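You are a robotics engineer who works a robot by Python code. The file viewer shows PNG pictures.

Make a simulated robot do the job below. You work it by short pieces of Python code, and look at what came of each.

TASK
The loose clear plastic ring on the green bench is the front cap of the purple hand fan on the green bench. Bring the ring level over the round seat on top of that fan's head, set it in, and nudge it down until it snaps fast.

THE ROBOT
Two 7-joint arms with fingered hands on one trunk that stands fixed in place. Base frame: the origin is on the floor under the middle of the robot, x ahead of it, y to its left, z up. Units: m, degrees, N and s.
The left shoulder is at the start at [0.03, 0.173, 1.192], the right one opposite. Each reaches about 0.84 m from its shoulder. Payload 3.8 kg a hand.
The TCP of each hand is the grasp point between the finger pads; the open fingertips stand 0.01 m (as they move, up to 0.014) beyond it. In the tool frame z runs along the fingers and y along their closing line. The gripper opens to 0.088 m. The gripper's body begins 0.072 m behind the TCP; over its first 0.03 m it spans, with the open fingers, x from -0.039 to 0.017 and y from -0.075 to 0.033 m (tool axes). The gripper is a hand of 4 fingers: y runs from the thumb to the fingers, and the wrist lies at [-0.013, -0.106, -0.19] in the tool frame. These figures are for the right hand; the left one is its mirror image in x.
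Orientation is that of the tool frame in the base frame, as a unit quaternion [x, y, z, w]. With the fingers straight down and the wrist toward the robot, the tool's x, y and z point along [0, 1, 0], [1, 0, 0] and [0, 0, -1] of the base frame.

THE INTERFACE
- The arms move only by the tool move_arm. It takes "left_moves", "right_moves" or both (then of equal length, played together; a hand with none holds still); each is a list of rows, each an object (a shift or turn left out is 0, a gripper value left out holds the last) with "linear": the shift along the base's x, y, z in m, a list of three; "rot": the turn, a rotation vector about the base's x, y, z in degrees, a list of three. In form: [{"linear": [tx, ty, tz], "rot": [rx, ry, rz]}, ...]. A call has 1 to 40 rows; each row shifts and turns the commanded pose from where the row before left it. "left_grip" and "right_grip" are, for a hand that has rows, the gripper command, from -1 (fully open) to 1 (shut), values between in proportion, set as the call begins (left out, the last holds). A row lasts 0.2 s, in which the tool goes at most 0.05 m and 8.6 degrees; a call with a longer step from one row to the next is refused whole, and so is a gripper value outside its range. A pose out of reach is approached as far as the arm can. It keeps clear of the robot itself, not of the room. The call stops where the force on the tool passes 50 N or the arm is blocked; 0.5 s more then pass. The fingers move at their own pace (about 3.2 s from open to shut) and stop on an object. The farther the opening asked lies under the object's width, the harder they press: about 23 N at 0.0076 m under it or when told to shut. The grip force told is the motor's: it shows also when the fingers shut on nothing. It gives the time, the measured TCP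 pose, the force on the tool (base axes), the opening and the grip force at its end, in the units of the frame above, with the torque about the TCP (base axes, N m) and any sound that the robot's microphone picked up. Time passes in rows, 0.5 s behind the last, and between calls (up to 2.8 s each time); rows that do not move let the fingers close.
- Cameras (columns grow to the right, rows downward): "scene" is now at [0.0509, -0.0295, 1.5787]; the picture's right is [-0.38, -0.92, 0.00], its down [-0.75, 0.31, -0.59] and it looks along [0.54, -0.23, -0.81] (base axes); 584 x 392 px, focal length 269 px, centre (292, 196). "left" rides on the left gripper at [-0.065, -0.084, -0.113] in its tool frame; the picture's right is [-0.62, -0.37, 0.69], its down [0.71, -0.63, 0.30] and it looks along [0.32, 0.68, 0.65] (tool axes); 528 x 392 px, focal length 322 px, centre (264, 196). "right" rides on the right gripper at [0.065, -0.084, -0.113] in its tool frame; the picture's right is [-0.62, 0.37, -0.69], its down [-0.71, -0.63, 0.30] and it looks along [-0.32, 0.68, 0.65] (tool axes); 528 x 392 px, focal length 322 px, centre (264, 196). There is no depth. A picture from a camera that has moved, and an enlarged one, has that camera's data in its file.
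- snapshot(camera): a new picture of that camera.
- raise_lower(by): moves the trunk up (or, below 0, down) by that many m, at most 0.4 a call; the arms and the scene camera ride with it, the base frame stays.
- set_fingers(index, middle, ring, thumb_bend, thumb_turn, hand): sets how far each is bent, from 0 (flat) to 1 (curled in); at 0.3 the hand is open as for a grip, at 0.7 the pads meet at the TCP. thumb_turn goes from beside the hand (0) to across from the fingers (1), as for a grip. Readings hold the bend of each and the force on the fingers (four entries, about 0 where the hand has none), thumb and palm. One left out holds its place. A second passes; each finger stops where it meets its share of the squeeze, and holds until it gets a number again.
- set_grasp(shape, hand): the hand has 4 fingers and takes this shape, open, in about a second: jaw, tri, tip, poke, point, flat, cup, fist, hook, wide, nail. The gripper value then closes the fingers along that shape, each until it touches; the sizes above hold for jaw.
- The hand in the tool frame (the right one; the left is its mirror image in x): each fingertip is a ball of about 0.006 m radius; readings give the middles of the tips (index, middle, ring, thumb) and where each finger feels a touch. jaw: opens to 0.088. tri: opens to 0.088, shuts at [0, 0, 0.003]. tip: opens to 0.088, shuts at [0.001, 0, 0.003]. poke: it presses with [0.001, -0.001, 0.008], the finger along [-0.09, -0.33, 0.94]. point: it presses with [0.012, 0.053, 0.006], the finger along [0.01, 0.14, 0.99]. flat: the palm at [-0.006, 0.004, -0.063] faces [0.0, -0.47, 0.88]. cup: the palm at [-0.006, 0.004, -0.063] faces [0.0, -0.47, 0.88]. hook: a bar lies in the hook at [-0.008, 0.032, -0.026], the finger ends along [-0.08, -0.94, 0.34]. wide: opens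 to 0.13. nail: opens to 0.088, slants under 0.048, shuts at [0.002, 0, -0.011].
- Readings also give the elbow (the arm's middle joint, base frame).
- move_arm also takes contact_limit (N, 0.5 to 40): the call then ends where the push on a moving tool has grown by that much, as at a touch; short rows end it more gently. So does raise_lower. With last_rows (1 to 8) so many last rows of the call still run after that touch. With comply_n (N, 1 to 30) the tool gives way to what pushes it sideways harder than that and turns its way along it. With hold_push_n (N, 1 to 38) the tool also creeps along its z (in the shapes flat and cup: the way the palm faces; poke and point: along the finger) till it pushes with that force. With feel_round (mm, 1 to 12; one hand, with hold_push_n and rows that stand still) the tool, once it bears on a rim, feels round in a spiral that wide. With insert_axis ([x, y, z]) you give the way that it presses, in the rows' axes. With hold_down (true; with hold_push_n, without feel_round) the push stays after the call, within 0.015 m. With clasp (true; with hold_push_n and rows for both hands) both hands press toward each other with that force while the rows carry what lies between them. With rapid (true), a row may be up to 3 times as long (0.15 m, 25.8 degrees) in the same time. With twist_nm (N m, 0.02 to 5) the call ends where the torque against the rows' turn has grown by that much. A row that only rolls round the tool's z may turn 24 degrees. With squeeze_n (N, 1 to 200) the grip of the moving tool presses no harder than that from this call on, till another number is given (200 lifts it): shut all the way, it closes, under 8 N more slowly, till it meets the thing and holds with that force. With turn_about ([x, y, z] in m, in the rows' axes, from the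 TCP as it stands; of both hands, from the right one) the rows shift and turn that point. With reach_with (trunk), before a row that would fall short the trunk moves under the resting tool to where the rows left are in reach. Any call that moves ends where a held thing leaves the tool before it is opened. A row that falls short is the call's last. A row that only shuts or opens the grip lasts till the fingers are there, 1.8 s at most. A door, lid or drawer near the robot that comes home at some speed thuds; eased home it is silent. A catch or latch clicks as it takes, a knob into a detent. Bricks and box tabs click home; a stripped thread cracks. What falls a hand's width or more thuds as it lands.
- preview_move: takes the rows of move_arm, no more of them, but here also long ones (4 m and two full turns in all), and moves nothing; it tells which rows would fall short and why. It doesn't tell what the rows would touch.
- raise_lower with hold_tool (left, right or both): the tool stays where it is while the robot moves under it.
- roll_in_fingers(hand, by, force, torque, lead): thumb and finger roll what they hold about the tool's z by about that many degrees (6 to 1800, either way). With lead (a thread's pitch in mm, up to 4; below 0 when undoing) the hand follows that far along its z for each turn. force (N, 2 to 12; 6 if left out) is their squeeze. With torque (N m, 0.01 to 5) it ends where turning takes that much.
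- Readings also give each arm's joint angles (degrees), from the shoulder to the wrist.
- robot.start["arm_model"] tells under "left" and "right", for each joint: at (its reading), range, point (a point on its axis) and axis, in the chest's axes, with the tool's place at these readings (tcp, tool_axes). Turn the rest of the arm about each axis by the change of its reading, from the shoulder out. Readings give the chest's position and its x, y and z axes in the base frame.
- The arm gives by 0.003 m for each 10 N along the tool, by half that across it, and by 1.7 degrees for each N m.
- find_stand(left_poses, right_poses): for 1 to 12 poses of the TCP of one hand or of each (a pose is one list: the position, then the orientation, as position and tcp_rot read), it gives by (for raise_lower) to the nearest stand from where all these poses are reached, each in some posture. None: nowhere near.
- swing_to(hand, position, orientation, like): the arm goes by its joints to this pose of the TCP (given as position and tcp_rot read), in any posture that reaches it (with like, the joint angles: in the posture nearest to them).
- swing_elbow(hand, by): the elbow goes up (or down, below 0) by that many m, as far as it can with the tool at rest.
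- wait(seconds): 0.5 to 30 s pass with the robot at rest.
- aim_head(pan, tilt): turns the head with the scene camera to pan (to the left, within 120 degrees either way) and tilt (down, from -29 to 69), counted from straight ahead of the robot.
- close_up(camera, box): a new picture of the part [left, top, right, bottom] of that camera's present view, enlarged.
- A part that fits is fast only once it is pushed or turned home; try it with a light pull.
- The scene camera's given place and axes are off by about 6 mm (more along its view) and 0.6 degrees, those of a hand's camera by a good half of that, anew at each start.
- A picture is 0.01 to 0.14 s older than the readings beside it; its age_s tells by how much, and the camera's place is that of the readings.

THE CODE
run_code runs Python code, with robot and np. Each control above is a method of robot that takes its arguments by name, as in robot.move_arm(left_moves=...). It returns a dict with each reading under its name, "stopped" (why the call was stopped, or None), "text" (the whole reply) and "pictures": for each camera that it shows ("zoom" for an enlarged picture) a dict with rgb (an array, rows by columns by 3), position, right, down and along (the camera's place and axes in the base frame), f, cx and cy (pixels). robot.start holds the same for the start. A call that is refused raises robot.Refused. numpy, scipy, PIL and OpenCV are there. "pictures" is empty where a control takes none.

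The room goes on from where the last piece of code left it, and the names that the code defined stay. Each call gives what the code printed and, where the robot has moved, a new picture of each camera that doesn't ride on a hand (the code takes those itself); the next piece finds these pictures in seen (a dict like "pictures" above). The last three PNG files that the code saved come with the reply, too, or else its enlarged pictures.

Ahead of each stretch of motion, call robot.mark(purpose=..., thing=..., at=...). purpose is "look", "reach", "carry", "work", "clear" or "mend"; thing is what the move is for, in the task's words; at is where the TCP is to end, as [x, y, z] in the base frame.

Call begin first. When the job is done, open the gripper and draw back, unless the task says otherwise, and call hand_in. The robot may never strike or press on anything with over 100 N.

Request:
begin()

```text
The code runs in /workdir/runs/start0.
time_s: 0.0
left_position: [0.519, 0.045, 1.0376]
left_tcp_rot: [0.708, 0.707, 0.001, 0.0]
left_force: [0.5, -0.5, 0.4]
left_ft_torque: [0.03, -0.03, 0.03]
left_width: 0.0877
left_grip_force: 0.0
left_shape: jaw
left_bend: [0.3, 0.3, 0.3, 0.3, 0.97]
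left_finger forces: [0.1, 0.0, 0.0, 0.1, 0.0, 0.1]
left_fingertips: [[-0.0049, 0.0492, 0.0023], [0.0086, 0.0498, 0.0032], [0.0238, 0.051, -0.0004], [0.0005, -0.0499, 0.0012]]
left_joint angles: [-52.1, 47.0, -44.8, 113.3, 33.5, 0.3, -13.9]
left_elbow: [0.2053, 0.0685, 1.4444]
right_position: [0.3377, -0.3405, 1.0176]
right_tcp_rot: [0.707, 0.707, 0.0, 0.0]
right_force: [-0.2, 0.1, 0.7]
right_ft_torque: [0.01, 0.0, -0.03]
right_width: 0.0879
right_grip_force: 0.0
right_shape: jaw
right_bend: [0.3, 0.3, 0.3, 0.3, 0.97]
right_finger forces: [0.1, 0.0, 0.0, 0.1, 0.0, 0.0]
right_fingertips: [[0.0045, 0.0492, 0.0017], [-0.0087, 0.0498, 0.0028], [-0.0231, 0.0505, 0.0007], [0.0006, -0.0498, 0.0007]]
right_joint angles: [62.4, 8.2, 24.6, 142.0, -33.1, -11.6, -11.1]
right_elbow: [0.0779, -0.342, 1.4665]
trunk travel left (down, up): [-0.199, 0.391]
chest position: [0.0004, -0.0004, 1.1919]
chest axes: [[1.0, -0.0002, -0.0002], [0.0002, 1.0, 0.0001], [0.0002, -0.0001, 1.0]]
head pan, tilt: [-22.6, 54.1]
at 0 s; pictures: scene
```

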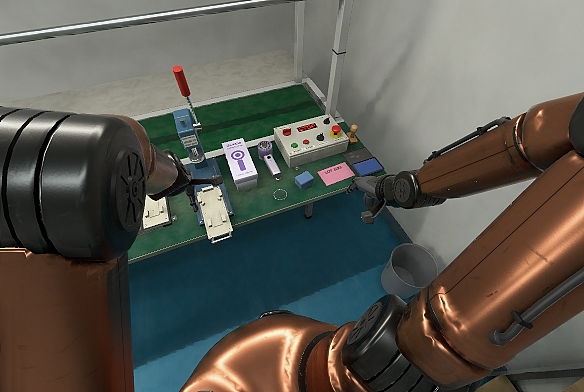

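```python
from PIL import Image
import json
def save(p,name):
    Image.fromarray(np.asarray(p['rgb']).astype(np.uint8)).save(name)
def info(p): return {k:v for k,v in p.items() if k!='rgb'}
print({k:v for k,v in robot.start.items() if k not in('pictures','text')})
r=robot.close_up(camera='scene',box=[230,125,330,215]); z1=r['pictures']['zoom']; save(z1,'z1.png'); print(info(z1), z1['rgb'].shape)
r=robot.snapshot(camera='right'); pr=r['pictures']['right']; save(pr,'r.png'); print(info(pr))
r=robot.snapshot(camera='left'); pl=r['pictures']['left']; save(pl,'l.png'); print(info(pl))
```

```text
{'stopped': None, 'time_s': 0.0, 'left_position': [0.519, 0.045, 1.0376], 'left_tcp_rot': [0.708, 0.707, 0.001, 0.0], 'left_force': [0.5, -0.5, 0.4], 'left_ft_torque': [0.03, -0.03, 0.03], 'left_width': 0.0877, 'left_grip_force': 0.0, 'left_shape': 'jaw', 'left_bend': [0.3, 0.3, 0.3, 0.3, 0.97], 'left_finger forces': [0.1, 0.0, 0.0, 0.1, 0.0, 0.1], 'left_fingertips': [[-0.0049, 0.0492, 0.0023], [0.0086, 0.0498, 0.0032], [0.0238, 0.051, -0.0004], [0.0005, -0.0499, 0.0012]], 'left_joint angles': [-52.1, 47.0, -44.8, 113.3, 33.5, 0.3, -13.9], 'left_elbow': [0.2053, 0.0685, 1.4444], 'right_position': [0.3377, -0.3405, 1.0176], 'right_tcp_rot': [0.707, 0.707, 0.0, 0.0], 'right_force': [-0.2, 0.1, 0.7], 'right_ft_torque': [0.01, 0.0, -0.03], 'right_width': 0.0879, 'right_grip_force': 0.0, 'right_shape': 'jaw', 'right_bend': [0.3, 0.3, 0.3, 0.3, 0.97], 'right_finger forces': [0.1, 0.0, 0.0, 0.1, 0.0, 0.0], 'right_fingertips': [[0.0045, 0.0492, 0.0017], [-0.0087, 0.0498, 0.0028], [-0.0231, 0.0505, 0.0007], [0.0006, -0.0498, 0.0007]], 'right_joint angles': [62.4, 8.2, 24.6, 142.0, -33.1, -11.6, -11.1], 'right_elbow': [0.0779, -0.342, 1.4665], 'trunk travel left (down, up)': [-0.199, 0.391],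 'chest position': [0.0004, -0.0004, 1.1919], 'chest axes': [[1.0, -0.0002, -0.0002], [0.0002, 1.0, 0.0001], [0.0002, -0.0001, 1.0]], 'head pan, tilt': [-22.6, 54.1], 'arm_model': {'left': {'at': [-52.13, 47.01, -44.75, 113.27, 33.49, 0.33, -13.9], 'range': [[-129.0, 129.0], [-84.0, 118.0], [-147.0, 147.0], [2.0, 147.0], [-164.0, 164.0], [-115.0, 115.0], [-172.0, 172.0]], 'point': [[0.0298, 0.1193, -0.1483], [0.0297, 0.1736, 0.0002], [0.0731, 0.1437, 0.0814], [0.2047, 0.0695, 0.2527], [0.2891, 0.0577, 0.1973], [0.4118, 0.0579, 0.0364], [0.4539, 0.0579, -0.0195]], 'axis': [[-0.0002, 0.343, 0.9393], [0.7895, 0.5766, -0.2104], [-0.4488, 0.3085, -0.8387], [0.2659, 0.9421, 0.2043], [-0.6064, -0.0013, 0.7951], [-0.1917, 0.9707, -0.1447], [-0.602, 0.0001, 0.7985]], 'slides': [False, False, False, False, False, False, False], 'tcp': [0.5177, 0.0453, -0.1534], 'tool_axes': [[0.0001, 1.0, -0.0001], [1.0, -0.0001, 0.0002], [0.0002, -0.0001, -1.0]]}, 'right': {'at': [62.38, 8.21, 24.6, 141.97, -33.12, -11.58, -11.12], 'range': [[-129.0, 129.0], [-84.0, 118.0], [-147.0, 147.0], [2.0, 147.0], [-164.0, 164.0], [-115.0, 115.0], [-172.0, 172.0]], 'point': [[0.0298, -0.1191, -0.1483], [0.0297, -0.1733, 0.0003], [0.0361, -0.2176, 0.086], [0.0789, -0.3396, 0.2744], [0.1435, -0.3606, 0.1988], [0.231, -0.3528, 0.0165], [0.2731, -0.3528, -0.0394]], 'axis': [[0.0002, 0.3428, -0.9394], [0.886, 0.4355, 0.1591], [0.066, -0.4582, 0.8864], [0.6145, 0.7185, 0.3256], [0.4323, 0.0385, -0.9009], [0.1541, 0.9812, 0.1159], [0.6019, -0.0002, -0.7986]], 'slides': [False, False, False, False, False, False, False], 'tcp': [0.3369, -0.3402, -0.1733], 'tool_axes': [[0.0001, 1.0, -0.0002], [1.0, -0.0001, 0.0001], [0.0001, -0.0002, -1.0]]}}}
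{'position': array([ 0.0509, -0.0295,  1.5787]), 'right': array([-0.3841, -0.9233,  0.    ]), 'down': array([-0.7482,  0.3113, -0.5859]), 'along': array([ 0.541 , -0.225 , -0.8104]), 'f': 1170.5, 'cx': 344.3, 'cy': 309.2, 'age_s': 0.02} (392, 584, 3)
{'position': array([ 0.2536, -0.2743,  1.1303]), 'right': array([ 0.3685, -0.6204,  0.6923]), 'down': array([-0.631 , -0.7138, -0.3039]), 'along': array([ 0.6827, -0.3248, -0.6545]), 'f': 321.8, 'cx': 264.0, 'cy': 196.0, 'age_s': 0.04}
{'position': array([ 0.4337, -0.0199,  1.1515]), 'right': array([-0.3684, -0.6196, -0.6932]), 'down': array([-0.6309,  0.7141, -0.3031]), 'along': array([ 0.6827,  0.3257, -0.654 ]), 'f': 321.8, 'cx': 264.0, 'cy': 196.0, 'age_s': 0.046}
at 0 s; pictures: z1.png, r.png, l.png
```

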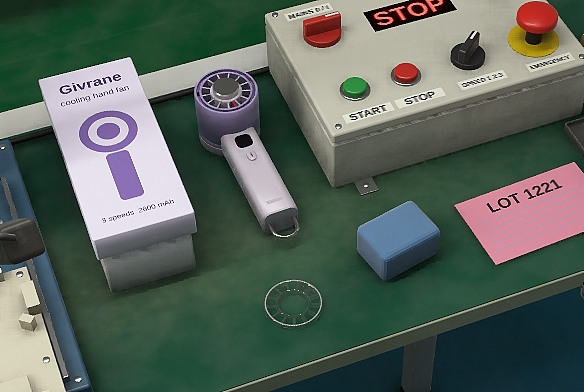

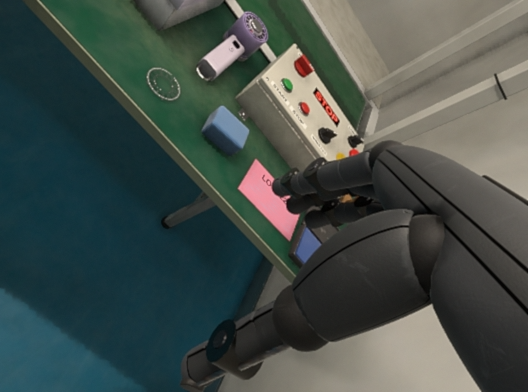

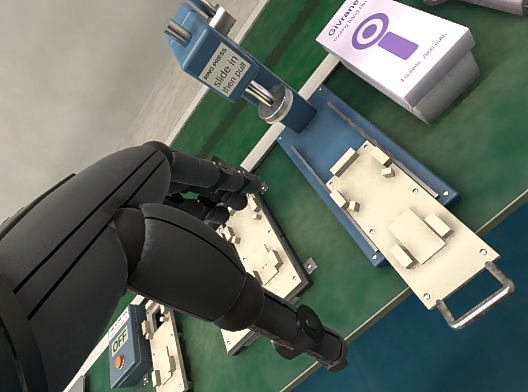

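```python
def cu(cam,cx,cy,w,name=None):
    h=w*392/(584 if cam=='scene' else 528)
    r=robot.close_up(camera=cam,box=[cx-w/2,cy-h/2,cx+w/2,cy+h/2]); p=r['pictures']['zoom']
    if name: save(p,name)
    return p
s_ring=cu('scene',280,194.5,40,'a.png')
s_fan=cu('scene',265,148,40,'b.png')
print(info(s_ring),info(s_fan))
```

```text
{'position': array([ 0.0509, -0.0295,  1.5787]), 'right': array([-0.3841, -0.9233,  0.    ]), 'down': array([-0.7482,  0.3113, -0.5859]), 'along': array([ 0.541 , -0.225 , -0.8104]), 'f': 3923.5, 'cx': 467.2, 'cy': 217.9, 'age_s': 0.02} {'position': array([ 0.0509, -0.0295,  1.5787]), 'right': array([-0.3841, -0.9233,  0.    ]), 'down': array([-0.7482,  0.3113, -0.5859]), 'along': array([ 0.541 , -0.225 , -0.8104]), 'f': 3923.5, 'cx': 686.2, 'cy': 896.8, 'age_s': 0.02}
at 0 s; pictures: a.png, b.png
```

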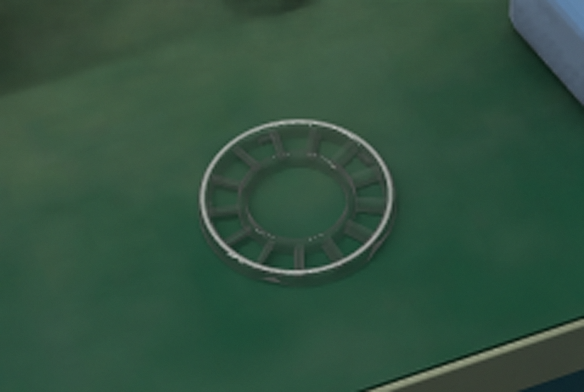

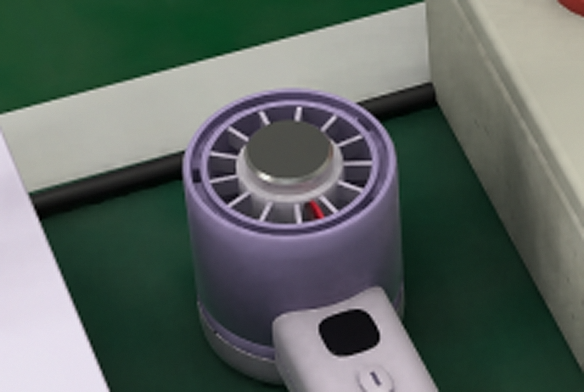

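```python
r_ring=cu('right',163,84,70,'a.png')
r_fan=cu('right',250,32,80,'b.png')
print(info(r_ring),info(r_fan))
```

```text
{'position': array([ 0.2536, -0.2743,  1.1303]), 'right': array([ 0.3685, -0.6204,  0.6923]), 'down': array([-0.631 , -0.7138, -0.3039]), 'along': array([ 0.6827, -0.3248, -0.6545]), 'f': 2425.5, 'cx': 1025.4, 'cy': 1040.3, 'age_s': 0.04} {'position': array([ 0.2536, -0.2743,  1.1303]), 'right': array([ 0.3685, -0.6204,  0.6923]), 'down': array([-0.631 , -0.7138, -0.3039]), 'along': array([ 0.6827, -0.3248, -0.6545]), 'f': 2123.3, 'cx': 356.4, 'cy': 1278.3, 'age_s': 0.04}
at 0 s; pictures: a.png, b.png
```

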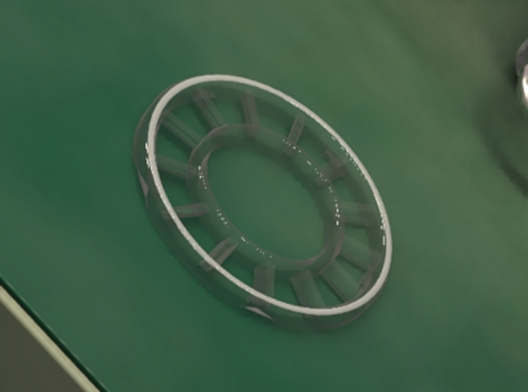

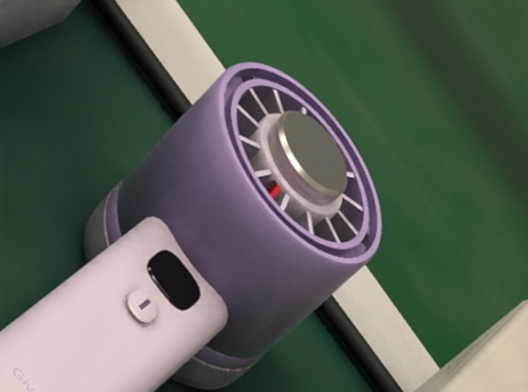

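```python
import cv2
from scipy.optimize import least_squares
from scipy.spatial.transform import Rotation as R
def ray(p,u,v):
    d=np.array(p['along'])+np.array(p['right'])*(u-p['cx'])/p['f']+np.array(p['down'])*(v-p['cy'])/p['f']
    return np.array(p['position']),d/np.linalg.norm(d)
def proj(p,X):
    X=np.atleast_2d(X)-np.array(p['position'])
    z=X@np.array(p['along'])
    return np.c_[p['cx']+p['f']*(X@np.array(p['right']))/z,p['cy']+p['f']*(X@np.array(p['down']))/z]
def onz(p,u,v,z):
    o,d=ray(p,u,v); return o+d*(z-o[2])/d[2]
def tri(obs):
    A=np.zeros((3,3));b=np.zeros(3);rs=[]
    for p,u,v in obs:
        o,d=ray(p,u,v);M=np.eye(3)-np.outer(d,d);A+=M;b+=M@o;rs.append((o,M))
    X=np.linalg.solve(A,b)
    return X,[np.linalg.norm(M@(X-o)) for o,M in rs]
def bright(p,th):
    g=p['rgb'].astype(float).min(2); m=(g>th).astype(np.uint8)
    n,l,st,c=cv2.connectedComponentsWithStats(m)
    return l,st
pts={}
for nm,p in(('s',s_ring),('r',r_ring)):
    l,st=bright(p,115)
    k=[i for i in range(1,len(st)) if st[i,2]>120 and st[i,3]>120]
    print(nm,st[k])
    yy,xx=np.nonzero(l==k[0]); pts[nm]=np.c_[xx,yy]+0.5
    e=cv2.fitEllipse(pts[nm].astype(np.float32)); print(e); pts[nm+'c']=e[0]
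X,e=tri([(s_ring,*pts['sc']),(r_ring,*pts['rc'])]);print(X,e)
def fitc(P):
    A=np.c_[2*P[:,:2],np.ones(len(P))];s=np.linalg.lstsq(A,(P[:,:2]**2).sum(1),rcond=None)[0]
    r=np.sqrt(s[2]+s[0]**2+s[1]**2);return s[:2],r,np.std(np.linalg.norm(P[:,:2]-s[:2],axis=1))
for z in (X[2]-.01,X[2],X[2]+.01):
  for nm,p in(('s',s_ring),('r',r_ring)):
    print(z,nm,fitc(np.array([onz(p,u,v,z) for u,v in pts[nm]])))
print(tri([(s_fan,289,151),(r_fan,313,152)]))
print(tri([(s_fan,290,163),(r_fan,302,163)]))
```

```text
s [[ 200  119  192  155 1962]]
((296.36126708984375, 196.7997589111328), (150.62501525878906, 188.15264892578125), 87.1579360961914)
r [[ 145   75  247  240 4189]]
((269.6116638183594, 194.7197723388672), (177.2391357421875, 283.5047912597656), 133.92247009277344)
[ 0.61406839 -0.2178812   0.77563808] [np.float64(0.0042719372827758435), np.float64(0.004271937282775986)]
0.7656380835231346 s (array([ 0.61700328, -0.21744113]), np.float64(0.02404083178555368), np.float64(0.00032584918453596503))
0.7656380835231346 r (array([ 0.63042281, -0.2187384 ]), np.float64(0.025237377933411083), np.float64(0.0004078818833993229))
0.7756380835231346 s (array([ 0.61004067, -0.2151296 ]), np.float64(0.02374514911612564), np.float64(0.0003218415047033116))
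0.7756380835231346 r (array([ 0.62008933, -0.22026204]), np.float64(0.02454530188179382), np.float64(0.0003966966769116261))
0.7856380835231346 s (array([ 0.60307806, -0.21281808]), np.float64(0.02344946644674069), np.float64(0.00031783382487066413))
0.7856380835231346 r (array([ 0.60975584, -0.22178569]), np.float64(0.02385322583015879), np.float64(0.00038551147042392806))
(array([ 0.81160502, -0.23371188,  0.84647581]), [np.float64(0.0048378192671852446), np.float64(0.004837819267185253)])
(array([ 0.81190035, -0.23372829,  0.84194141]), [np.float64(0.004904319886933714), np.float64(0.004904319886933769)])
at 0 s; pictures: none, as the robot has not moved
```

```python
q0=[0.7071,0.7071,0,0]
print(robot.find_stand(right_poses=[[0.614,-0.218,0.78]+q0,[0.812,-0.234,0.85]+q0,[0.812,-0.234,0.90]+q0,[0.83,-0.234,0.84]+q0])['text'])
p0=np.array(robot.start['right_position'])
print(robot.preview_move(right_moves=[{'linear':list(np.array([0.614,-0.218,0.88])-p0)},{'linear':[0,0,-0.1]},{'linear':[0,0,0.12]},{'linear':[0.198,-0.016,0]},{'linear':[0,0,-0.055]},{'linear':[0.025,0,0]}])['text'])
s_mid=cu('scene',280,172,97,'a.png')
r_mid=cu('right',205,78,200,'b.png')
```

```text
by: None
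right hand would fall short: row 4, 5, 6 (row 4: the arm is stretched; short by 0.063 m and 0.0 degrees; no clear posture reaches the last pose from here; with reach_with the robot looks for a place from which the rows are in reach)
right fingertips at the last pose, as now bent (base frame): [[0.885, -0.229, 0.844], [0.886, -0.243, 0.843], [0.886, -0.257, 0.846], [0.786, -0.234, 0.845]]
at 0 s; pictures: scene, a.png, b.png
```

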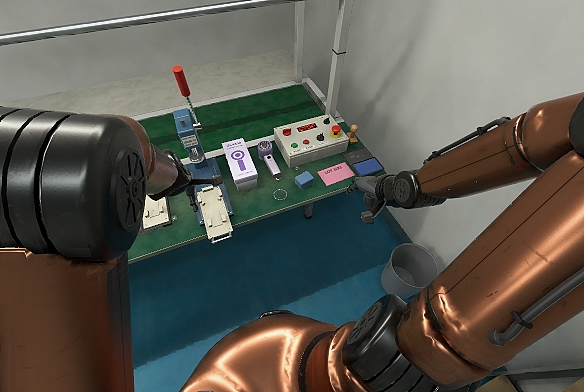

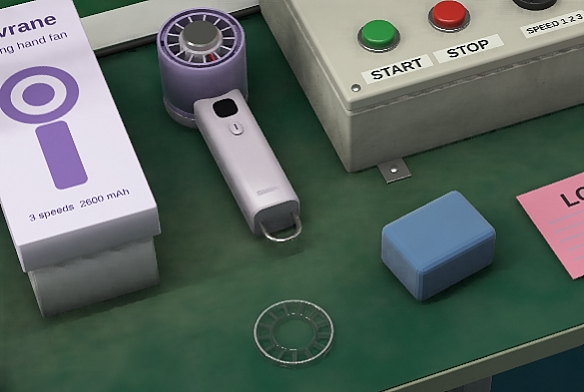

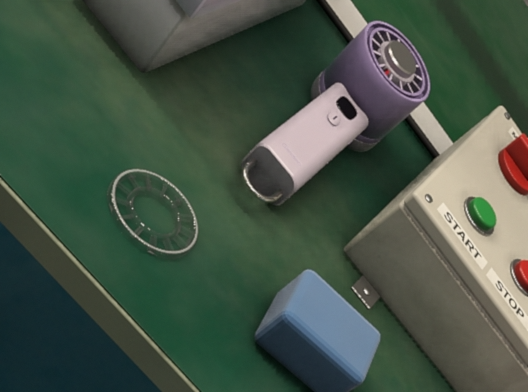

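```python
l_box=cu('left',445,62,165,'a.png')
r_box=cu('right',165,26,70,'b.png')
s_box=cu('scene',250,180,50,'c.png')
```

```text
at 0 s; pictures: a.png, b.png, c.png
```

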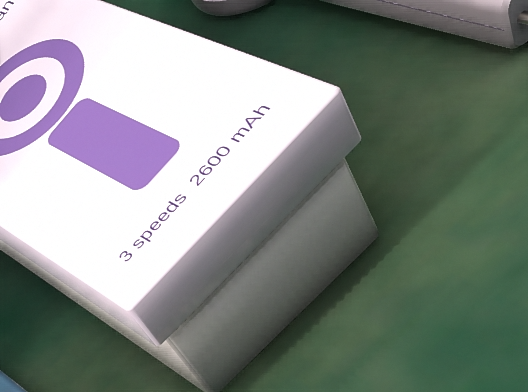

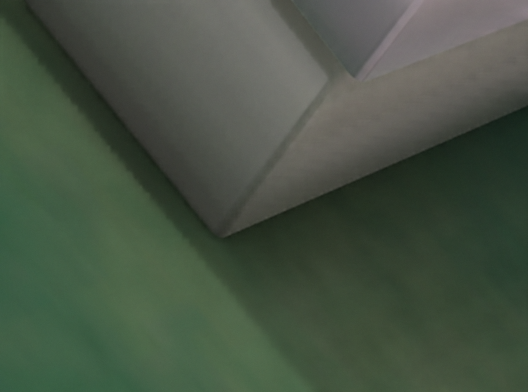

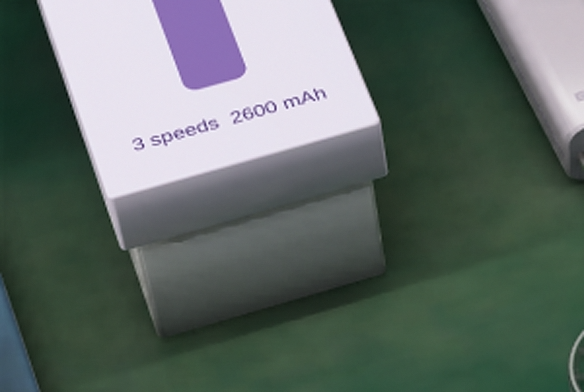

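```python
o={'l':(l_box,378,236),'r':(r_box,222,237),'s':(s_box,386,273)}
for k in ('lr','ls','rs','lrs'): print(k,tri([o[c] for c in k]))
o={'l':(l_box,362,139),'r':(r_box,358,80),'s':(s_box,387,176)}
for k in ('lr','ls','rs','lrs'): print(k,tri([o[c] for c in k]))
print('lid top',tri([(l_box,339,87),(s_box,378,121)]))
print('slide corners',tri([(pl,499,252),(seen['scene'],233,229)]),tri([(pl,428,310),(seen['scene'],209,237)]))
R0=R.from_quat(q0)
def orient(yaw,roll):
    # roll>0: wrist leans toward tool -x
    return R.from_euler('z',yaw,degrees=True)*R0*R.from_euler('y',roll,degrees=True)
for roll in (20,25,28,30,35):
  for yaw in (-40,-48):
    Q=orient(yaw,roll); w=Q.apply([-0.013,-0.106,-0.197])
    print(roll,yaw,w.round(3),[round(np.linalg.norm(np.array([x,-0.237,0.865])+w-np.array([0.03,-0.1737,1.05])),3) for x in (0.78,0.79,0.80)])
```

```text
lr (array([ 0.68608459, -0.15550707,  0.77561495]), [np.float64(0.0009946879422251186), np.float64(0.0009946879422250744)])
ls (array([ 0.68043057, -0.152319  ,  0.77652523]), [np.float64(0.003634887426239065), np.float64(0.0036348874262393084)])
rs (array([ 0.68227147, -0.15385174,  0.774921  ]), [np.float64(0.004636225046072656), np.float64(0.004636225046072508)])
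lrs (array([ 0.6836916 , -0.15411174,  0.77466963]), [np.float64(0.001793137855477157), np.float64(0.003764194342736205), np.float64(0.005525440300344332)])
lr (array([ 0.68004241, -0.15977624,  0.82983604]), [np.float64(0.0007459251720749479), np.float64(0.0007459251720748958)])
ls (array([ 0.66999762, -0.15483436,  0.83615052]), [np.float64(0.0035738984786770405), np.float64(0.0035738984786770817)])
rs (array([ 0.67552641, -0.15806333,  0.82951495]), [np.float64(0.0044824824110518136), np.float64(0.004482482411051646)])
lrs (array([ 0.67714075, -0.15827553,  0.82936513]), [np.float64(0.002035790047119246), np.float64(0.0035371523570168198), np.float64(0.005468392039179893)])
lid top (array([ 0.66814259, -0.15399546,  0.86410894]), [np.float64(0.0034325487563204157), np.float64(0.003432548756320571)])
slide corners (array([ 0.52142088, -0.01802307,  0.80071927]), [np.float64(0.0026058613551766725), np.float64(0.002605861355176662)]) (array([0.5176238 , 0.06192093, 0.8081565 ]), [np.float64(0.0008557382692250263), np.float64(0.0008557382692250983)])
20 -40 [-0.132  0.007  0.181] [np.float64(0.62), np.float64(0.63), np.float64(0.64)]
20 -48 [-0.13   0.026  0.181] [np.float64(0.621), np.float64(0.631), np.float64(0.641)]
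25 -40 [-0.142 -0.005  0.173] [np.float64(0.612), np.float64(0.622), np.float64(0.631)]
25 -48 [-0.142  0.015  0.173] [np.float64(0.61), np.float64(0.62), np.float64(0.63)]
28 -40 [-0.148 -0.012  0.168] [np.float64(0.607), np.float64(0.617), np.float64(0.627)]
28 -48 [-0.148  0.009  0.168] [np.float64(0.604), np.float64(0.614), np.float64(0.624)]
30 -40 [-0.152 -0.016  0.164] [np.float64(0.604), np.float64(0.614), np.float64(0.624)]
30 -48 [-0.152  0.005  0.164] [np.float64(0.601), np.float64(0.611), np.float64(0.621)]
35 -40 [-0.161 -0.027  0.154] [np.float64(0.597), np.float64(0.607), np.float64(0.617)]
35 -48 [-0.163 -0.004  0.154] [np.float64(0.592), np.float64(0.602), np.float64(0.612)]
at 0 s; pictures: none, as the robot has not moved
```

```python
robot.mark(purpose='reach',thing='clear plastic ring',at=[0.612,-0.221,0.79])
def show(r,h='right'):
    for k in ('stopped','time_s'): print(k,r.get(k),end='; ')
    print()
    for k,v in r.items():
        if k.startswith(h) or 'sound' in k or k in('chest position',): print(' ',k,v)
r=robot.set_grasp(shape='tip',hand='right'); show(r); last=r
pr=robot.snapshot(camera='right')['pictures']['right']; save(pr,'r.png')
h=cu('scene',375,200,100,'a.png')
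```

```text
stopped None; time_s 0.9; 
  right_position [0.3378, -0.3404, 1.0176]
  right_tcp_rot [0.707, 0.707, 0.0, 0.0]
  right_force [0.0, 0.5, 0.1]
  right_ft_torque [0.02, 0.02, -0.01]
  right_width 0.0879
  right_grip_force 0.0
  right_shape tip
  right_bend [0.31, 0.9, 0.93, 0.33, 0.97]
  right_finger forces [0.1, 0.0, 0.0, 0.1, 0.0, 0.1]
  right_fingertips [[0.0005, 0.0491, 0.0021], [-0.0071, -0.0029, -0.0357], [-0.0212, -0.0066, -0.043], [0.0006, -0.0498, 0.0007]]
  right_joint angles [62.4, 8.2, 24.6, 142.0, -33.1, -11.6, -11.1]
  right_elbow [0.0779, -0.342, 1.4665]
  chest position [0.0003, -0.0004, 1.1919]
at 1 s; pictures: scene, r.png, a.png
```

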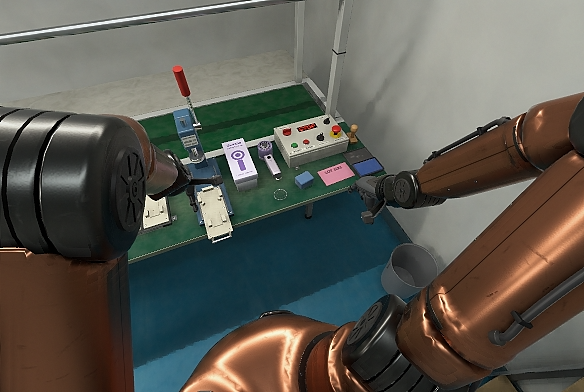

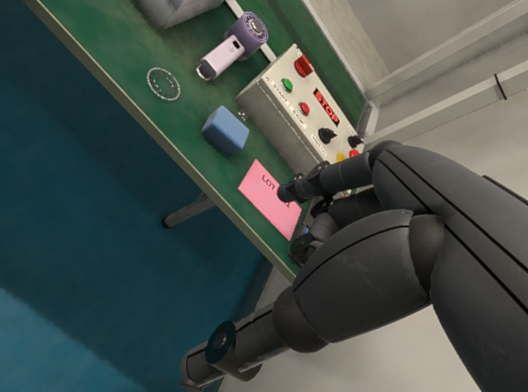

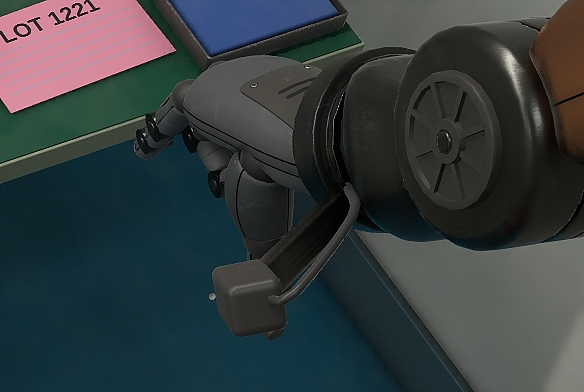

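```python
Q=orient(-55,40)
def rows_to(r,pos,Qt=None,n=None,vmax=0.035,wmax=6.5):
    p=np.array(r['right_position']);q=R.from_quat(r['right_tcp_rot'])
    d=np.array(pos)-p; rv=np.zeros(3) if Qt is None else (Qt*q.inv()).as_rotvec(degrees=True)
    if n is None: n=int(max(3,np.ceil(1.5*np.linalg.norm(d)/vmax),np.ceil(1.5*np.linalg.norm(rv)/wmax)))
    t=np.linspace(0,1,n+1); s=np.diff(3*t**2-2*t**3)
    return [{'linear':(d*k).tolist(),'rot':(rv*k).tolist()} for k in s]
rows=rows_to(last,[0.606,-0.224,1.018],Q); print(len(rows))
print(robot.preview_move(right_moves=rows)['text'])
qq=Q.as_quat().tolist()
for x in (0.80,0.81,0.82):
    print(x,robot.find_stand(right_poses=[[0.606,-0.224,0.788]+qq,[x,-0.24,0.85]+qq,[x,-0.24,0.89]+qq])['text'])
```

```text
16
every row is in reach
right fingertips at the last pose, as now bent (base frame): [[0.635, -0.263, 1.017], [0.581, -0.238, 1.041], [0.566, -0.244, 1.038], [0.577, -0.183, 1.018]]
0.8 by: None
0.81 by: None
0.82 by: None
at 1 s; pictures: scene
```

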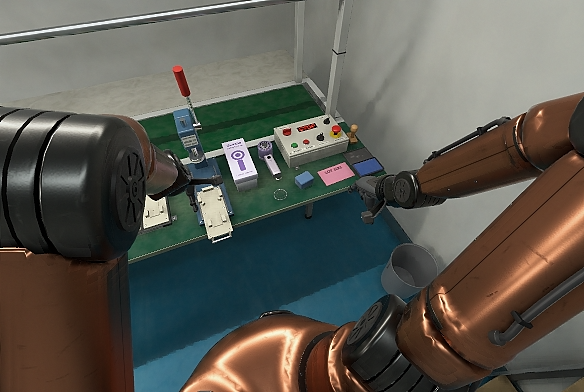

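```python
for roll,yaw in ((40,-55),(45,-58),(50,-60)):
  Qx=orient(yaw,roll);qq=Qx.as_quat().tolist()
  print(roll,'ring',robot.find_stand(right_poses=[[0.606,-0.224,0.788]+qq])['text'])
  print([ (x,robot.find_stand(right_poses=[[x,-0.24,0.86]+qq])['text']) for x in (0.74,0.76,0.78,0.79,0.80,0.81)])
  for x in (0.80,0.815,0.84):
    rows=rows_to(last,[0.606,-0.224,1.018],Qx,n=1)+[{'linear':[0,0,-0.08]},{'linear':[0,0,0.09]},{'linear':[x-0.606,-0.016,0.01]},{'linear':[0,0,-0.035]}]
    print(x,robot.preview_move(right_moves=rows)['text'].split('\n')[0])
```

```text
40 ring by: 0.0
[(0.74, 'by: -0.1'), (0.76, 'by: -0.1'), (0.78, 'by: -0.1'), (0.79, 'by: None'), (0.8, 'by: None'), (0.81, 'by: None')]
0.8 every row is in reach
0.815 every row is in reach
0.84 right hand would fall short: row 4, 5 (row 4: the arm is stretched; short by 0.021 m and 0.0 degrees; no clear posture reaches the last pose from here; with reach_with the robot looks for a place from which the rows are in reach)
45 ring by: 0.0
[(0.74, 'by: -0.1'), (0.76, 'by: -0.1'), (0.78, 'by: -0.1'), (0.79, 'by: None'), (0.8, 'by: None'), (0.81, 'by: None')]
0.8 every row is in reach
0.815 every row is in reach
0.84 right hand would fall short: row 4, 5 (row 4: the arm is stretched; short by 0.012 m and 0.0 degrees; no clear posture reaches the last pose from here; with reach_with the robot looks for a place from which the rows are in reach)
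50 ring by: 0.0
[(0.74, 'by: -0.1'), (0.76, 'by: -0.1'), (0.78, 'by: -0.1'), (0.79, 'by: -0.1'), (0.8, 'by: None'), (0.81, 'by: None')]
0.8 every row is in reach
0.815 every row is in reach
0.84 right hand would fall short: row 4, 5 (row 4: the arm is stretched; short by 0.004 m and 0.0 degrees; no clear posture reaches the last pose from here; with reach_with the robot looks for a place from which the rows are in reach)
at 1 s; pictures: scene
```

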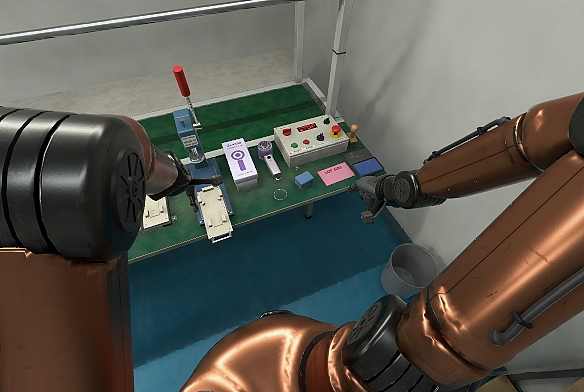

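```python
Q=orient(-56,42)
robot.mark(purpose='reach',thing='clear plastic ring',at=[0.606,-0.224,1.018])
views=[{'r':robot.start,'ring':r_ring,'fan':r_fan}]
last=robot.move_arm(right_moves=rows_to(last,[0.606,-0.224,1.018],Q),right_grip=-0.5); show(last)
def cuX(cam,X,size,name=None,base=None):
    p=base if base is not None else robot.snapshot(camera=cam)['pictures'][cam]
    uv=proj(p,X)[0]; d=(np.array(X)-p['position'])@p['along']; w=size*p['f']/d
    H,W=p['rgb'].shape[:2]; h=w*H/W
    u=np.clip(uv[0],w/2,W-w/2);v=np.clip(uv[1],h/2,H-h/2)
    print(cam,'uv',uv.round(),'w',round(w))
    return cu(cam,u,v,w,name)
RING=np.array([0.612,-0.221,0.783]);FAN=np.array([0.806,-0.238,0.846])
pr=robot.snapshot(camera='right')['pictures']['right']; save(pr,'r.png')
views.append({'r':last,'full':pr,'ring':cuX('right',RING,0.09,'a.png',pr),'fan':cuX('right',FAN,0.12,'b.png',pr)})
```

```text
stopped None; time_s 4.5; 
  right_position [0.6048, -0.2239, 1.0168]
  right_tcp_rot [0.893, 0.272, 0.342, -0.105]
  right_force [0.2, 0.6, 0.5]
  right_ft_torque [-0.01, 0.02, 0.01]
  right_width 0.0676
  right_grip_force 0.0
  right_shape tip
  right_bend [0.4, 0.93, 0.95, 0.39, 0.99]
  right_finger forces [0.1, 0.0, 0.0, 0.0, 0.1, 0.1]
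  right_fingertips [[-0.0002, 0.039, 0.0045], [-0.0065, -0.0033, -0.0395], [-0.0204, -0.0056, -0.0455], [0.0004, -0.0402, 0.0027]]
  right_joint angles [23.9, 42.7, 21.1, 111.8, 35.5, -42.2, 2.2]
  right_elbow [0.2594, -0.3284, 1.3625]
  right joints allow a turn about the tool's z of [310.0, -360.0]
  chest position [0.0005, -0.0005, 1.1923]
right uv [228. 386.] w 91
right uv [161. 211.] w 99
at 5 s; pictures: scene, r.png, a.png, b.png
```

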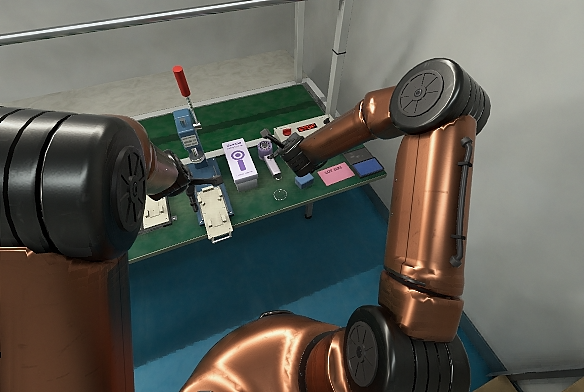

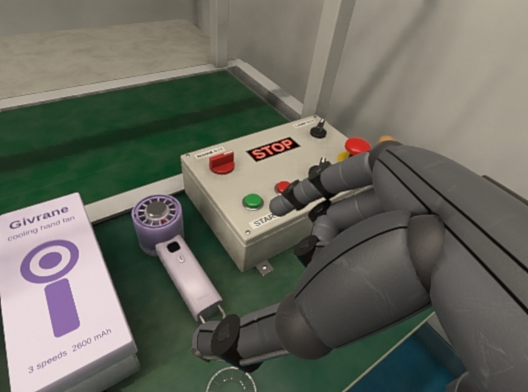

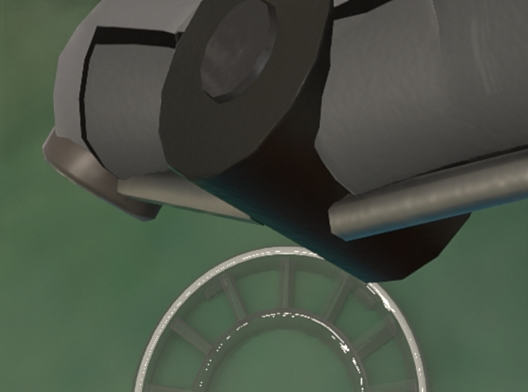

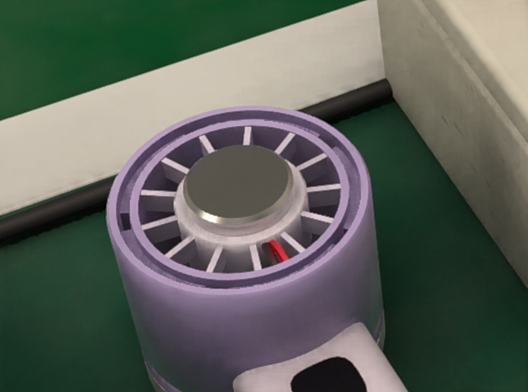

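```python
from scipy.ndimage import map_coordinates, gaussian_filter
def topview(p,c,half=0.035,n=560,z=None):
    # rectified plan view: up = +x, left = +y
    z=c[2] if z is None else z
    g=(np.arange(n)+0.5)/n*2*half-half
    XX,YY=np.meshgrid(c[0]-g,c[1]-g,indexing='ij')
    uv=proj(p,np.c_[XX.ravel(),YY.ravel(),np.full(n*n,z)])-0.5
    return cv2.remap(p['rgb'].astype(np.uint8),uv[:,0].reshape(n,n).astype(np.float32),uv[:,1].reshape(n,n).astype(np.float32),cv2.INTER_CUBIC)
def ridge(p,c,r,w=0.002,th=25,n=180,ch=lambda a:a.min(2)):
    g=gaussian_filter(ch(p['rgb'].astype(float)),1.0); out=[]
    rr=np.linspace(r-w,r+w,61);H,W=g.shape
    for a in np.linspace(0,2*np.pi,n,endpoint=False):
        uv=proj(p,np.array(c)+np.c_[rr*np.cos(a),rr*np.sin(a),0*rr])
        if uv.min()<1 or uv[:,0].max()>W-1 or uv[:,1].max()>H-1: continue
        s=map_coordinates(g,[uv[:,1]-.5,uv[:,0]-.5],order=1);k=s.argmax()
        if k<4 or k>56: continue
        b=max(s[:k].min(),s[k:].min())
        if s[k]-b<th: continue
        hm=(s[k]+b)/2;i=k;j=k
        while i>0 and s[i-1]>hm:i-=1
        while j<60 and s[j+1]>hm:j+=1
        out.append((uv[i]+uv[j])/2)
    return np.array(out)
def onzs(p,uv,z):
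    d=np.array(p['along'])+np.outer((uv[:,0]-p['cx'])/p['f'],p['right'])+np.outer((uv[:,1]-p['cy'])/p['f'],p['down'])
    return p['position']+d*((z-p['position'][2])/d[:,2])[:,None]
def fitmulti(obs,x0):
    f=lambda x:np.concatenate([np.linalg.norm(onzs(p,uv,x[2])[:,:2]-x[:2],axis=1)-x[3] for p,uv in obs])*1000
    s=least_squares(f,x0,loss='soft_l1',f_scale=0.15,x_scale=0.001);return s.x,np.median(abs(s.fun))
def fitz(p,uv,z,x0):
    P=onzs(p,uv,z)[:,:2]
    s=least_squares(lambda x:(np.linalg.norm(P-x[:2],axis=1)-x[2])*1000,x0,loss='cauchy',f_scale=0.1,x_scale=0.001);return s.x,np.median(abs(s.fun))
v=views[1]
print('disc',tri([(r_fan,315,151),(v['fan'],238.5,181.5)]))
print('rim',tri([(r_fan,302,163),(v['fan'],239,197)]))
print('ring',tri([(r_ring,*pts['rc']),(v['ring'],281,396)]))
c=onz(v['ring'],281,396,0.783); uv1=ridge(v['ring'],c,0.024,0.003); print(len(uv1),fitz(v['ring'],uv1,0.783,[c[0],c[1],.024]))
uv0=ridge(r_ring,[0.6125,-0.2214,0.783],0.024,0.003); print(len(uv0),fitz(r_ring,uv0,0.783,[c[0],c[1],.024]))
ringobs=[(r_ring,uv0),(v['ring'],uv1)]
print(fitmulti(ringobs,[0.612,-0.221,0.783,0.024]))
F,_=tri([(r_fan,302,163),(v['fan'],239,197)])
Image.fromarray(np.hstack([topview(r_fan,F),topview(v['fan'],F)])).save('a.png')
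```

```text
disc (array([ 0.81116814, -0.23594552,  0.84952649]), [np.float64(0.0020684519438677637), np.float64(0.0020684519438678712)])
rim (array([ 0.81158438, -0.23564892,  0.84427797]), [np.float64(0.002275200881048177), np.float64(0.0022752008810481158)])
ring (array([ 0.60482115, -0.22083964,  0.78898454]), [np.float64(0.0011729079095376697), np.float64(0.0011729079095376012)])
76 (array([ 0.60431021, -0.21980547,  0.02405553]), np.float64(0.02085573527814237))
180 (array([ 0.61247402, -0.22136295,  0.02400724]), np.float64(0.04935746774150339))
(array([ 0.60432485, -0.22245761,  0.79084607,  0.02341488]), np.float64(0.10463199231172671))
at 5 s; pictures: a.png
```

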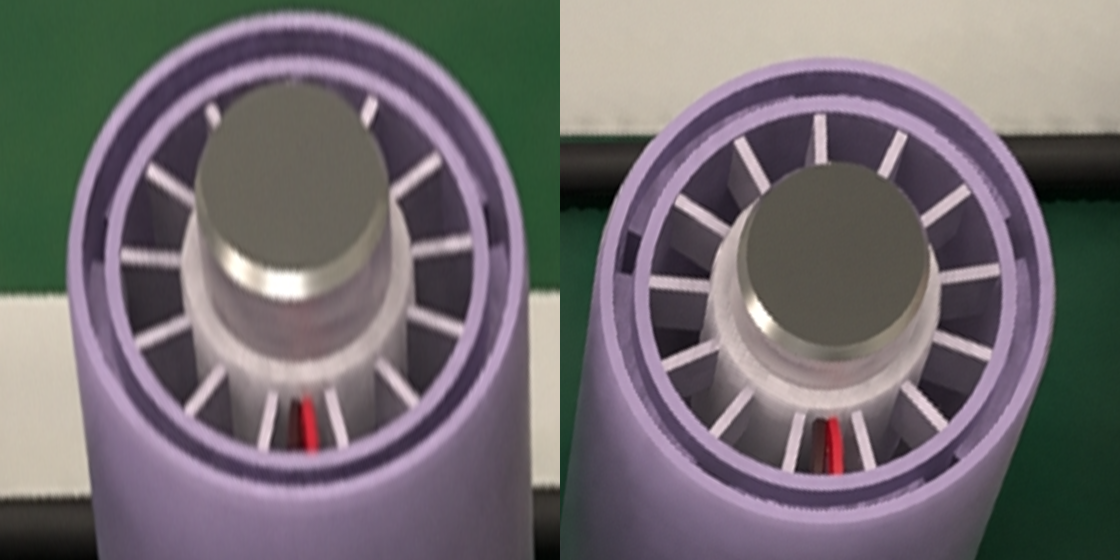

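```python
robot.mark(purpose='reach',thing='clear plastic ring',at=[0.605,-0.224,0.867])
last=robot.raise_lower(by=-0.15); show(last); print(last['left_position'],last['left_force'])
RING=np.array([0.6043,-0.220,0.783]);FAN=np.array([0.809,-0.235,0.844])
pr=robot.snapshot(camera='right')['pictures']['right']; save(pr,'r.png')
views.append({'r':last,'full':pr,'ring':cuX('right',RING,0.09,'a.png',pr),'fan':cuX('right',FAN,0.10,'b.png',pr)})
```

```text
stopped None; time_s 6.9; 
  right_position [0.6059, -0.2235, 0.8678]
  right_tcp_rot [0.893, 0.273, 0.343, -0.104]
  right_force [-0.1, 0.2, -0.7]
  right_ft_torque [0.02, -0.01, -0.01]
  right_width 0.0676
  right_grip_force 0.0
  right_shape tip
  right_bend [0.4, 0.93, 0.95, 0.39, 0.99]
  right_finger forces [0.0, 0.0, 0.0, 0.0, 0.0, 0.0]
  right_fingertips [[-0.0002, 0.039, 0.0045], [-0.0065, -0.0033, -0.0395], [-0.0204, -0.0056, -0.0455], [0.0004, -0.0402, 0.0027]]
  right_joint angles [24.0, 42.6, 21.2, 111.8, 35.7, -42.1, 1.9]
  right_elbow [0.2585, -0.328, 1.2134]
  chest position [0.0006, -0.0007, 1.0415]
[0.5178, 0.0452, 0.8876] [-0.2, 1.2, -0.6]
right uv [237. 333.] w 138
right uv [135.  98.] w 113
at 7 s; pictures: scene, r.png, a.png, b.png
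```

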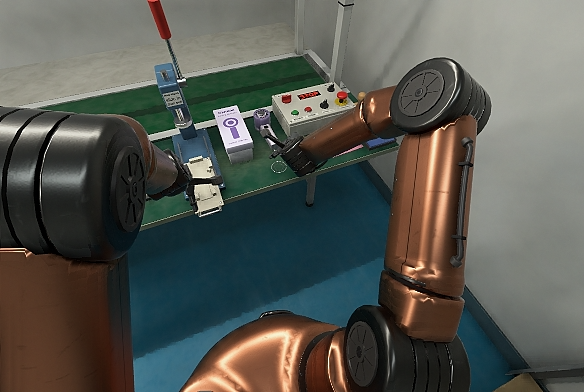

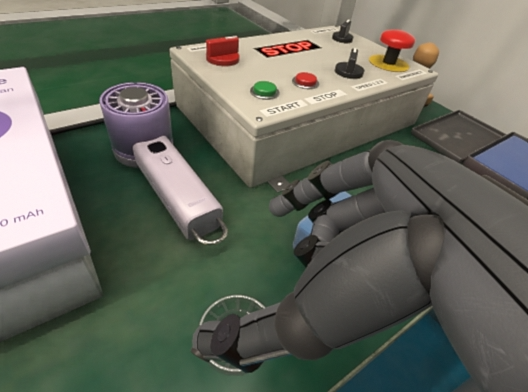

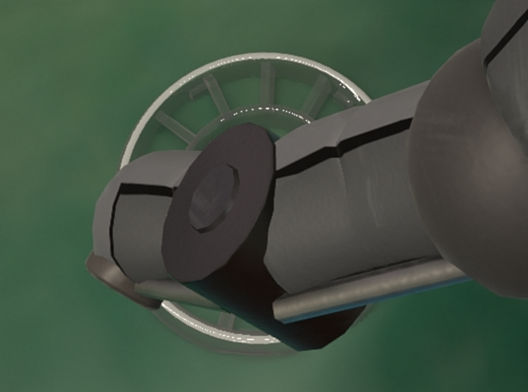

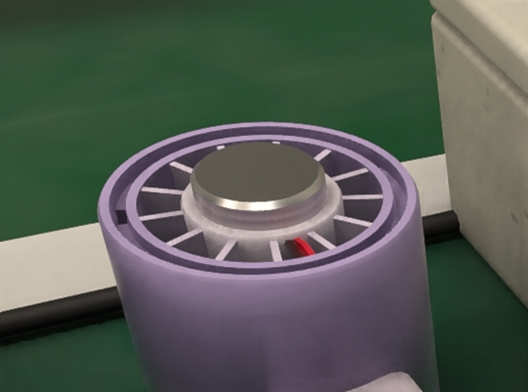

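```python
v=views[2]
uv2=ridge(v['ring'],RING,0.024,0.003,th=45); x,e=fitz(v['ring'],uv2,0.783,[RING[0],RING[1],.024]); print(len(uv2),x,e)
k=abs(np.linalg.norm(onzs(v['ring'],uv2,0.783)[:,:2]-x[:2],axis=1)-x[2])<0.0003; uv2=uv2[k]
ringobs.append((v['ring'],uv2))
print(fitmulti(ringobs[1:],[0.604,-0.221,0.783,0.024]))
print('disc',tri([(views[1]['fan'],238.5,181.5),(v['fan'],257.5,171.5)]))
def tipsbase(r): 
    return np.array(r['right_position'])+R.from_quat(r['right_tcp_rot']).apply(r['right_fingertips'])
T=tipsbase(last);print(T)
ims=[]
for i in (0,3):
    p=cuX('right',T[i],0.035,None,pr); im=p['rgb'].astype(np.uint8).copy()
    d=T[i]-p['position'];d/=np.linalg.norm(d);a=np.cross(d,[0,0,1]);a/=np.linalg.norm(a);b=np.cross(d,a)
    for t in np.linspace(0,6.28,40):
        u=proj(p,T[i]+0.006*(a*np.cos(t)+b*np.sin(t)))[0];cv2.circle(im,(int(u[0]),int(u[1])),1,(255,0,0),-1)
    ims.append(im)
Image.fromarray(np.hstack(ims)).save('a.png')
Image.fromarray(np.hstack([topview(r_ring,[0.61247,-0.22136,0.783]),topview(v['ring'],[x[0],x[1],0.783])])).save('b.png')
sc=cuX('scene',(T[0]+T[3])/2-[0,0,0.03],0.22,'c.png')
```

```text
91 [ 0.60574405 -0.22071179  0.02412286] 0.022785498184369618
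(array([ 0.60312557, -0.21880144,  0.79083449,  0.02326981]), np.float64(0.041636916169335986))
disc (array([ 0.81107526, -0.23473771,  0.84796029]), [np.float64(0.0004158364402749267), np.float64(0.00041583644027489537)])
[[ 0.6300652  -0.25425139  0.86438166]
 [ 0.57810865 -0.2381952   0.89280164]
 [ 0.56493047 -0.24430784  0.88795693]
 [ 0.58518764 -0.18898557  0.8659994 ]]
right uv [272. 203.] w 62
right uv [204. 331.] w 89
scene uv [280. 154.] w 72
at 7 s; pictures: a.png, b.png, c.png
```

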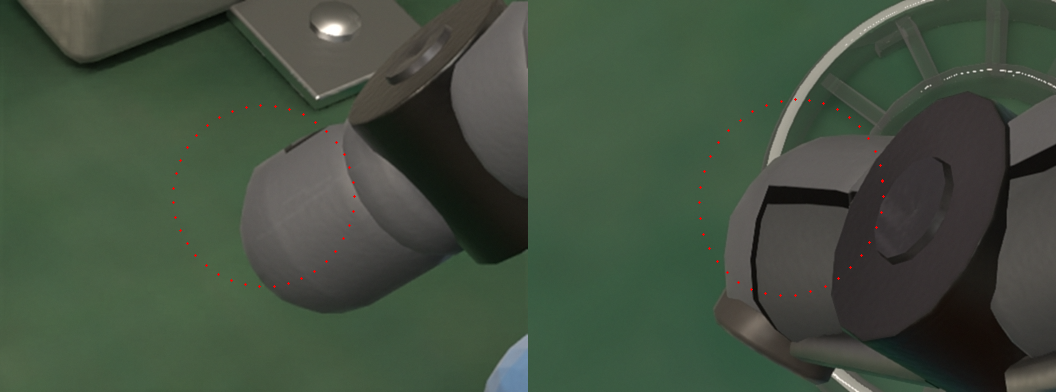

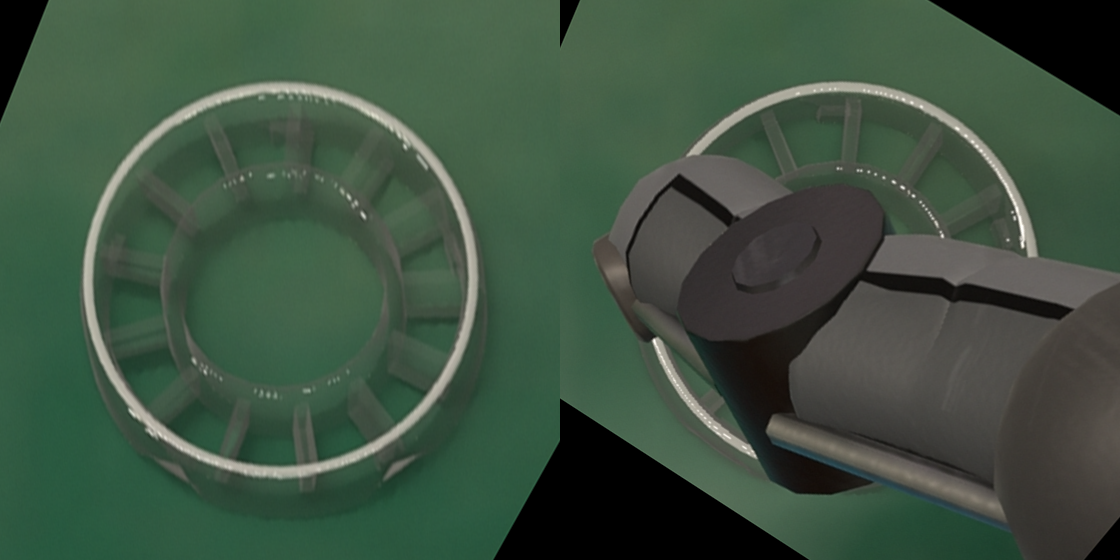

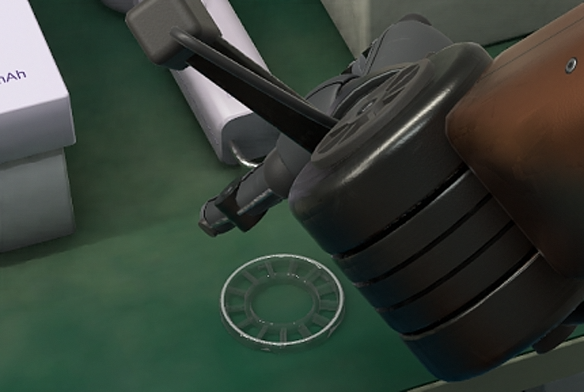

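```python
tipz=[cuX('right',T[i],0.035,None,pr) for i in (0,3)]; tipT=T.copy()
s2=seen['scene']
views[2]['s_ring']=cuX('scene',RING,0.13,None); views[2]['s_fan']=cuX('scene',FAN,0.13,None)
views[2]['s_ctl']=cuX('scene',[0.73,-0.31,0.82],0.22,None)
views[2]['ctl']=cu('right',268,136,170)
s_tip=sc
L={'tab':[(r_mid,365,292),(views[1]['full'],264.5,268),(views[2]['full'],280,185),(s_mid,394,170)],
   'scr':[(r_mid,429,199),(views[1]['full'],247.5,233),(views[2]['full'],259.5,120),(s_mid,356,88)],
   'grn':[(r_mid,483,214),(views[1]['full'],252,201),(views[2]['full'],265,87),(s_mid,378,34)]}
def conv(p,q,u,v): return (u-p['cx'])/p['f']*q['f']+q['cx'],(v-p['cy'])/p['f']*q['f']+q['cy']
def crop(p,u,v,X,size=0.024,n=200):
    w=size*p['f']/((X-p['position'])@p['along']); s=n/w
    M=np.array([[s,0,n/2-s*(u-.5)-.5],[0,s,n/2-s*(v-.5)-.5]]);im=cv2.warpAffine(p['rgb'].astype(np.uint8),M,(n,n),flags=cv2.INTER_CUBIC)
    cv2.drawMarker(im,(n//2,n//2),(255,0,0),cv2.MARKER_CROSS,10,1);return im,s
rowsim=[];SC={}
for k,o in L.items():
    X,e=tri(o[:3]);print(k,X,np.round(e,4))
    o[2]=(views[2]['ctl'],*conv(views[2]['full'],views[2]['ctl'],*o[2][1:]))
    o.append((views[2]['s_ctl'],*proj(views[2]['s_ctl'],onz(*o[3],X[2]))[0]))
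    cs=[crop(*a,X) for a in o];SC[k]=[c[1] for c in cs]
    rowsim.append(np.hstack([c[0] for c in cs]))
Image.fromarray(np.vstack(rowsim)).save('a.png')
```

```text
right uv [272. 203.] w 62
right uv [204. 331.] w 89
scene uv [281. 166.] w 40
scene uv [263. 113.] w 38
scene uv [292. 127.] w 64
tab [ 0.7056766  -0.32986616  0.78421331] [0.0028 0.0014 0.0016]
scr [ 0.72272229 -0.30947591  0.8526082 ] [0.0031 0.002  0.0012]
grn [ 0.76067087 -0.3403966   0.85641917] [0.0025 0.0026 0.0002]
at 7 s; pictures: a.png
```

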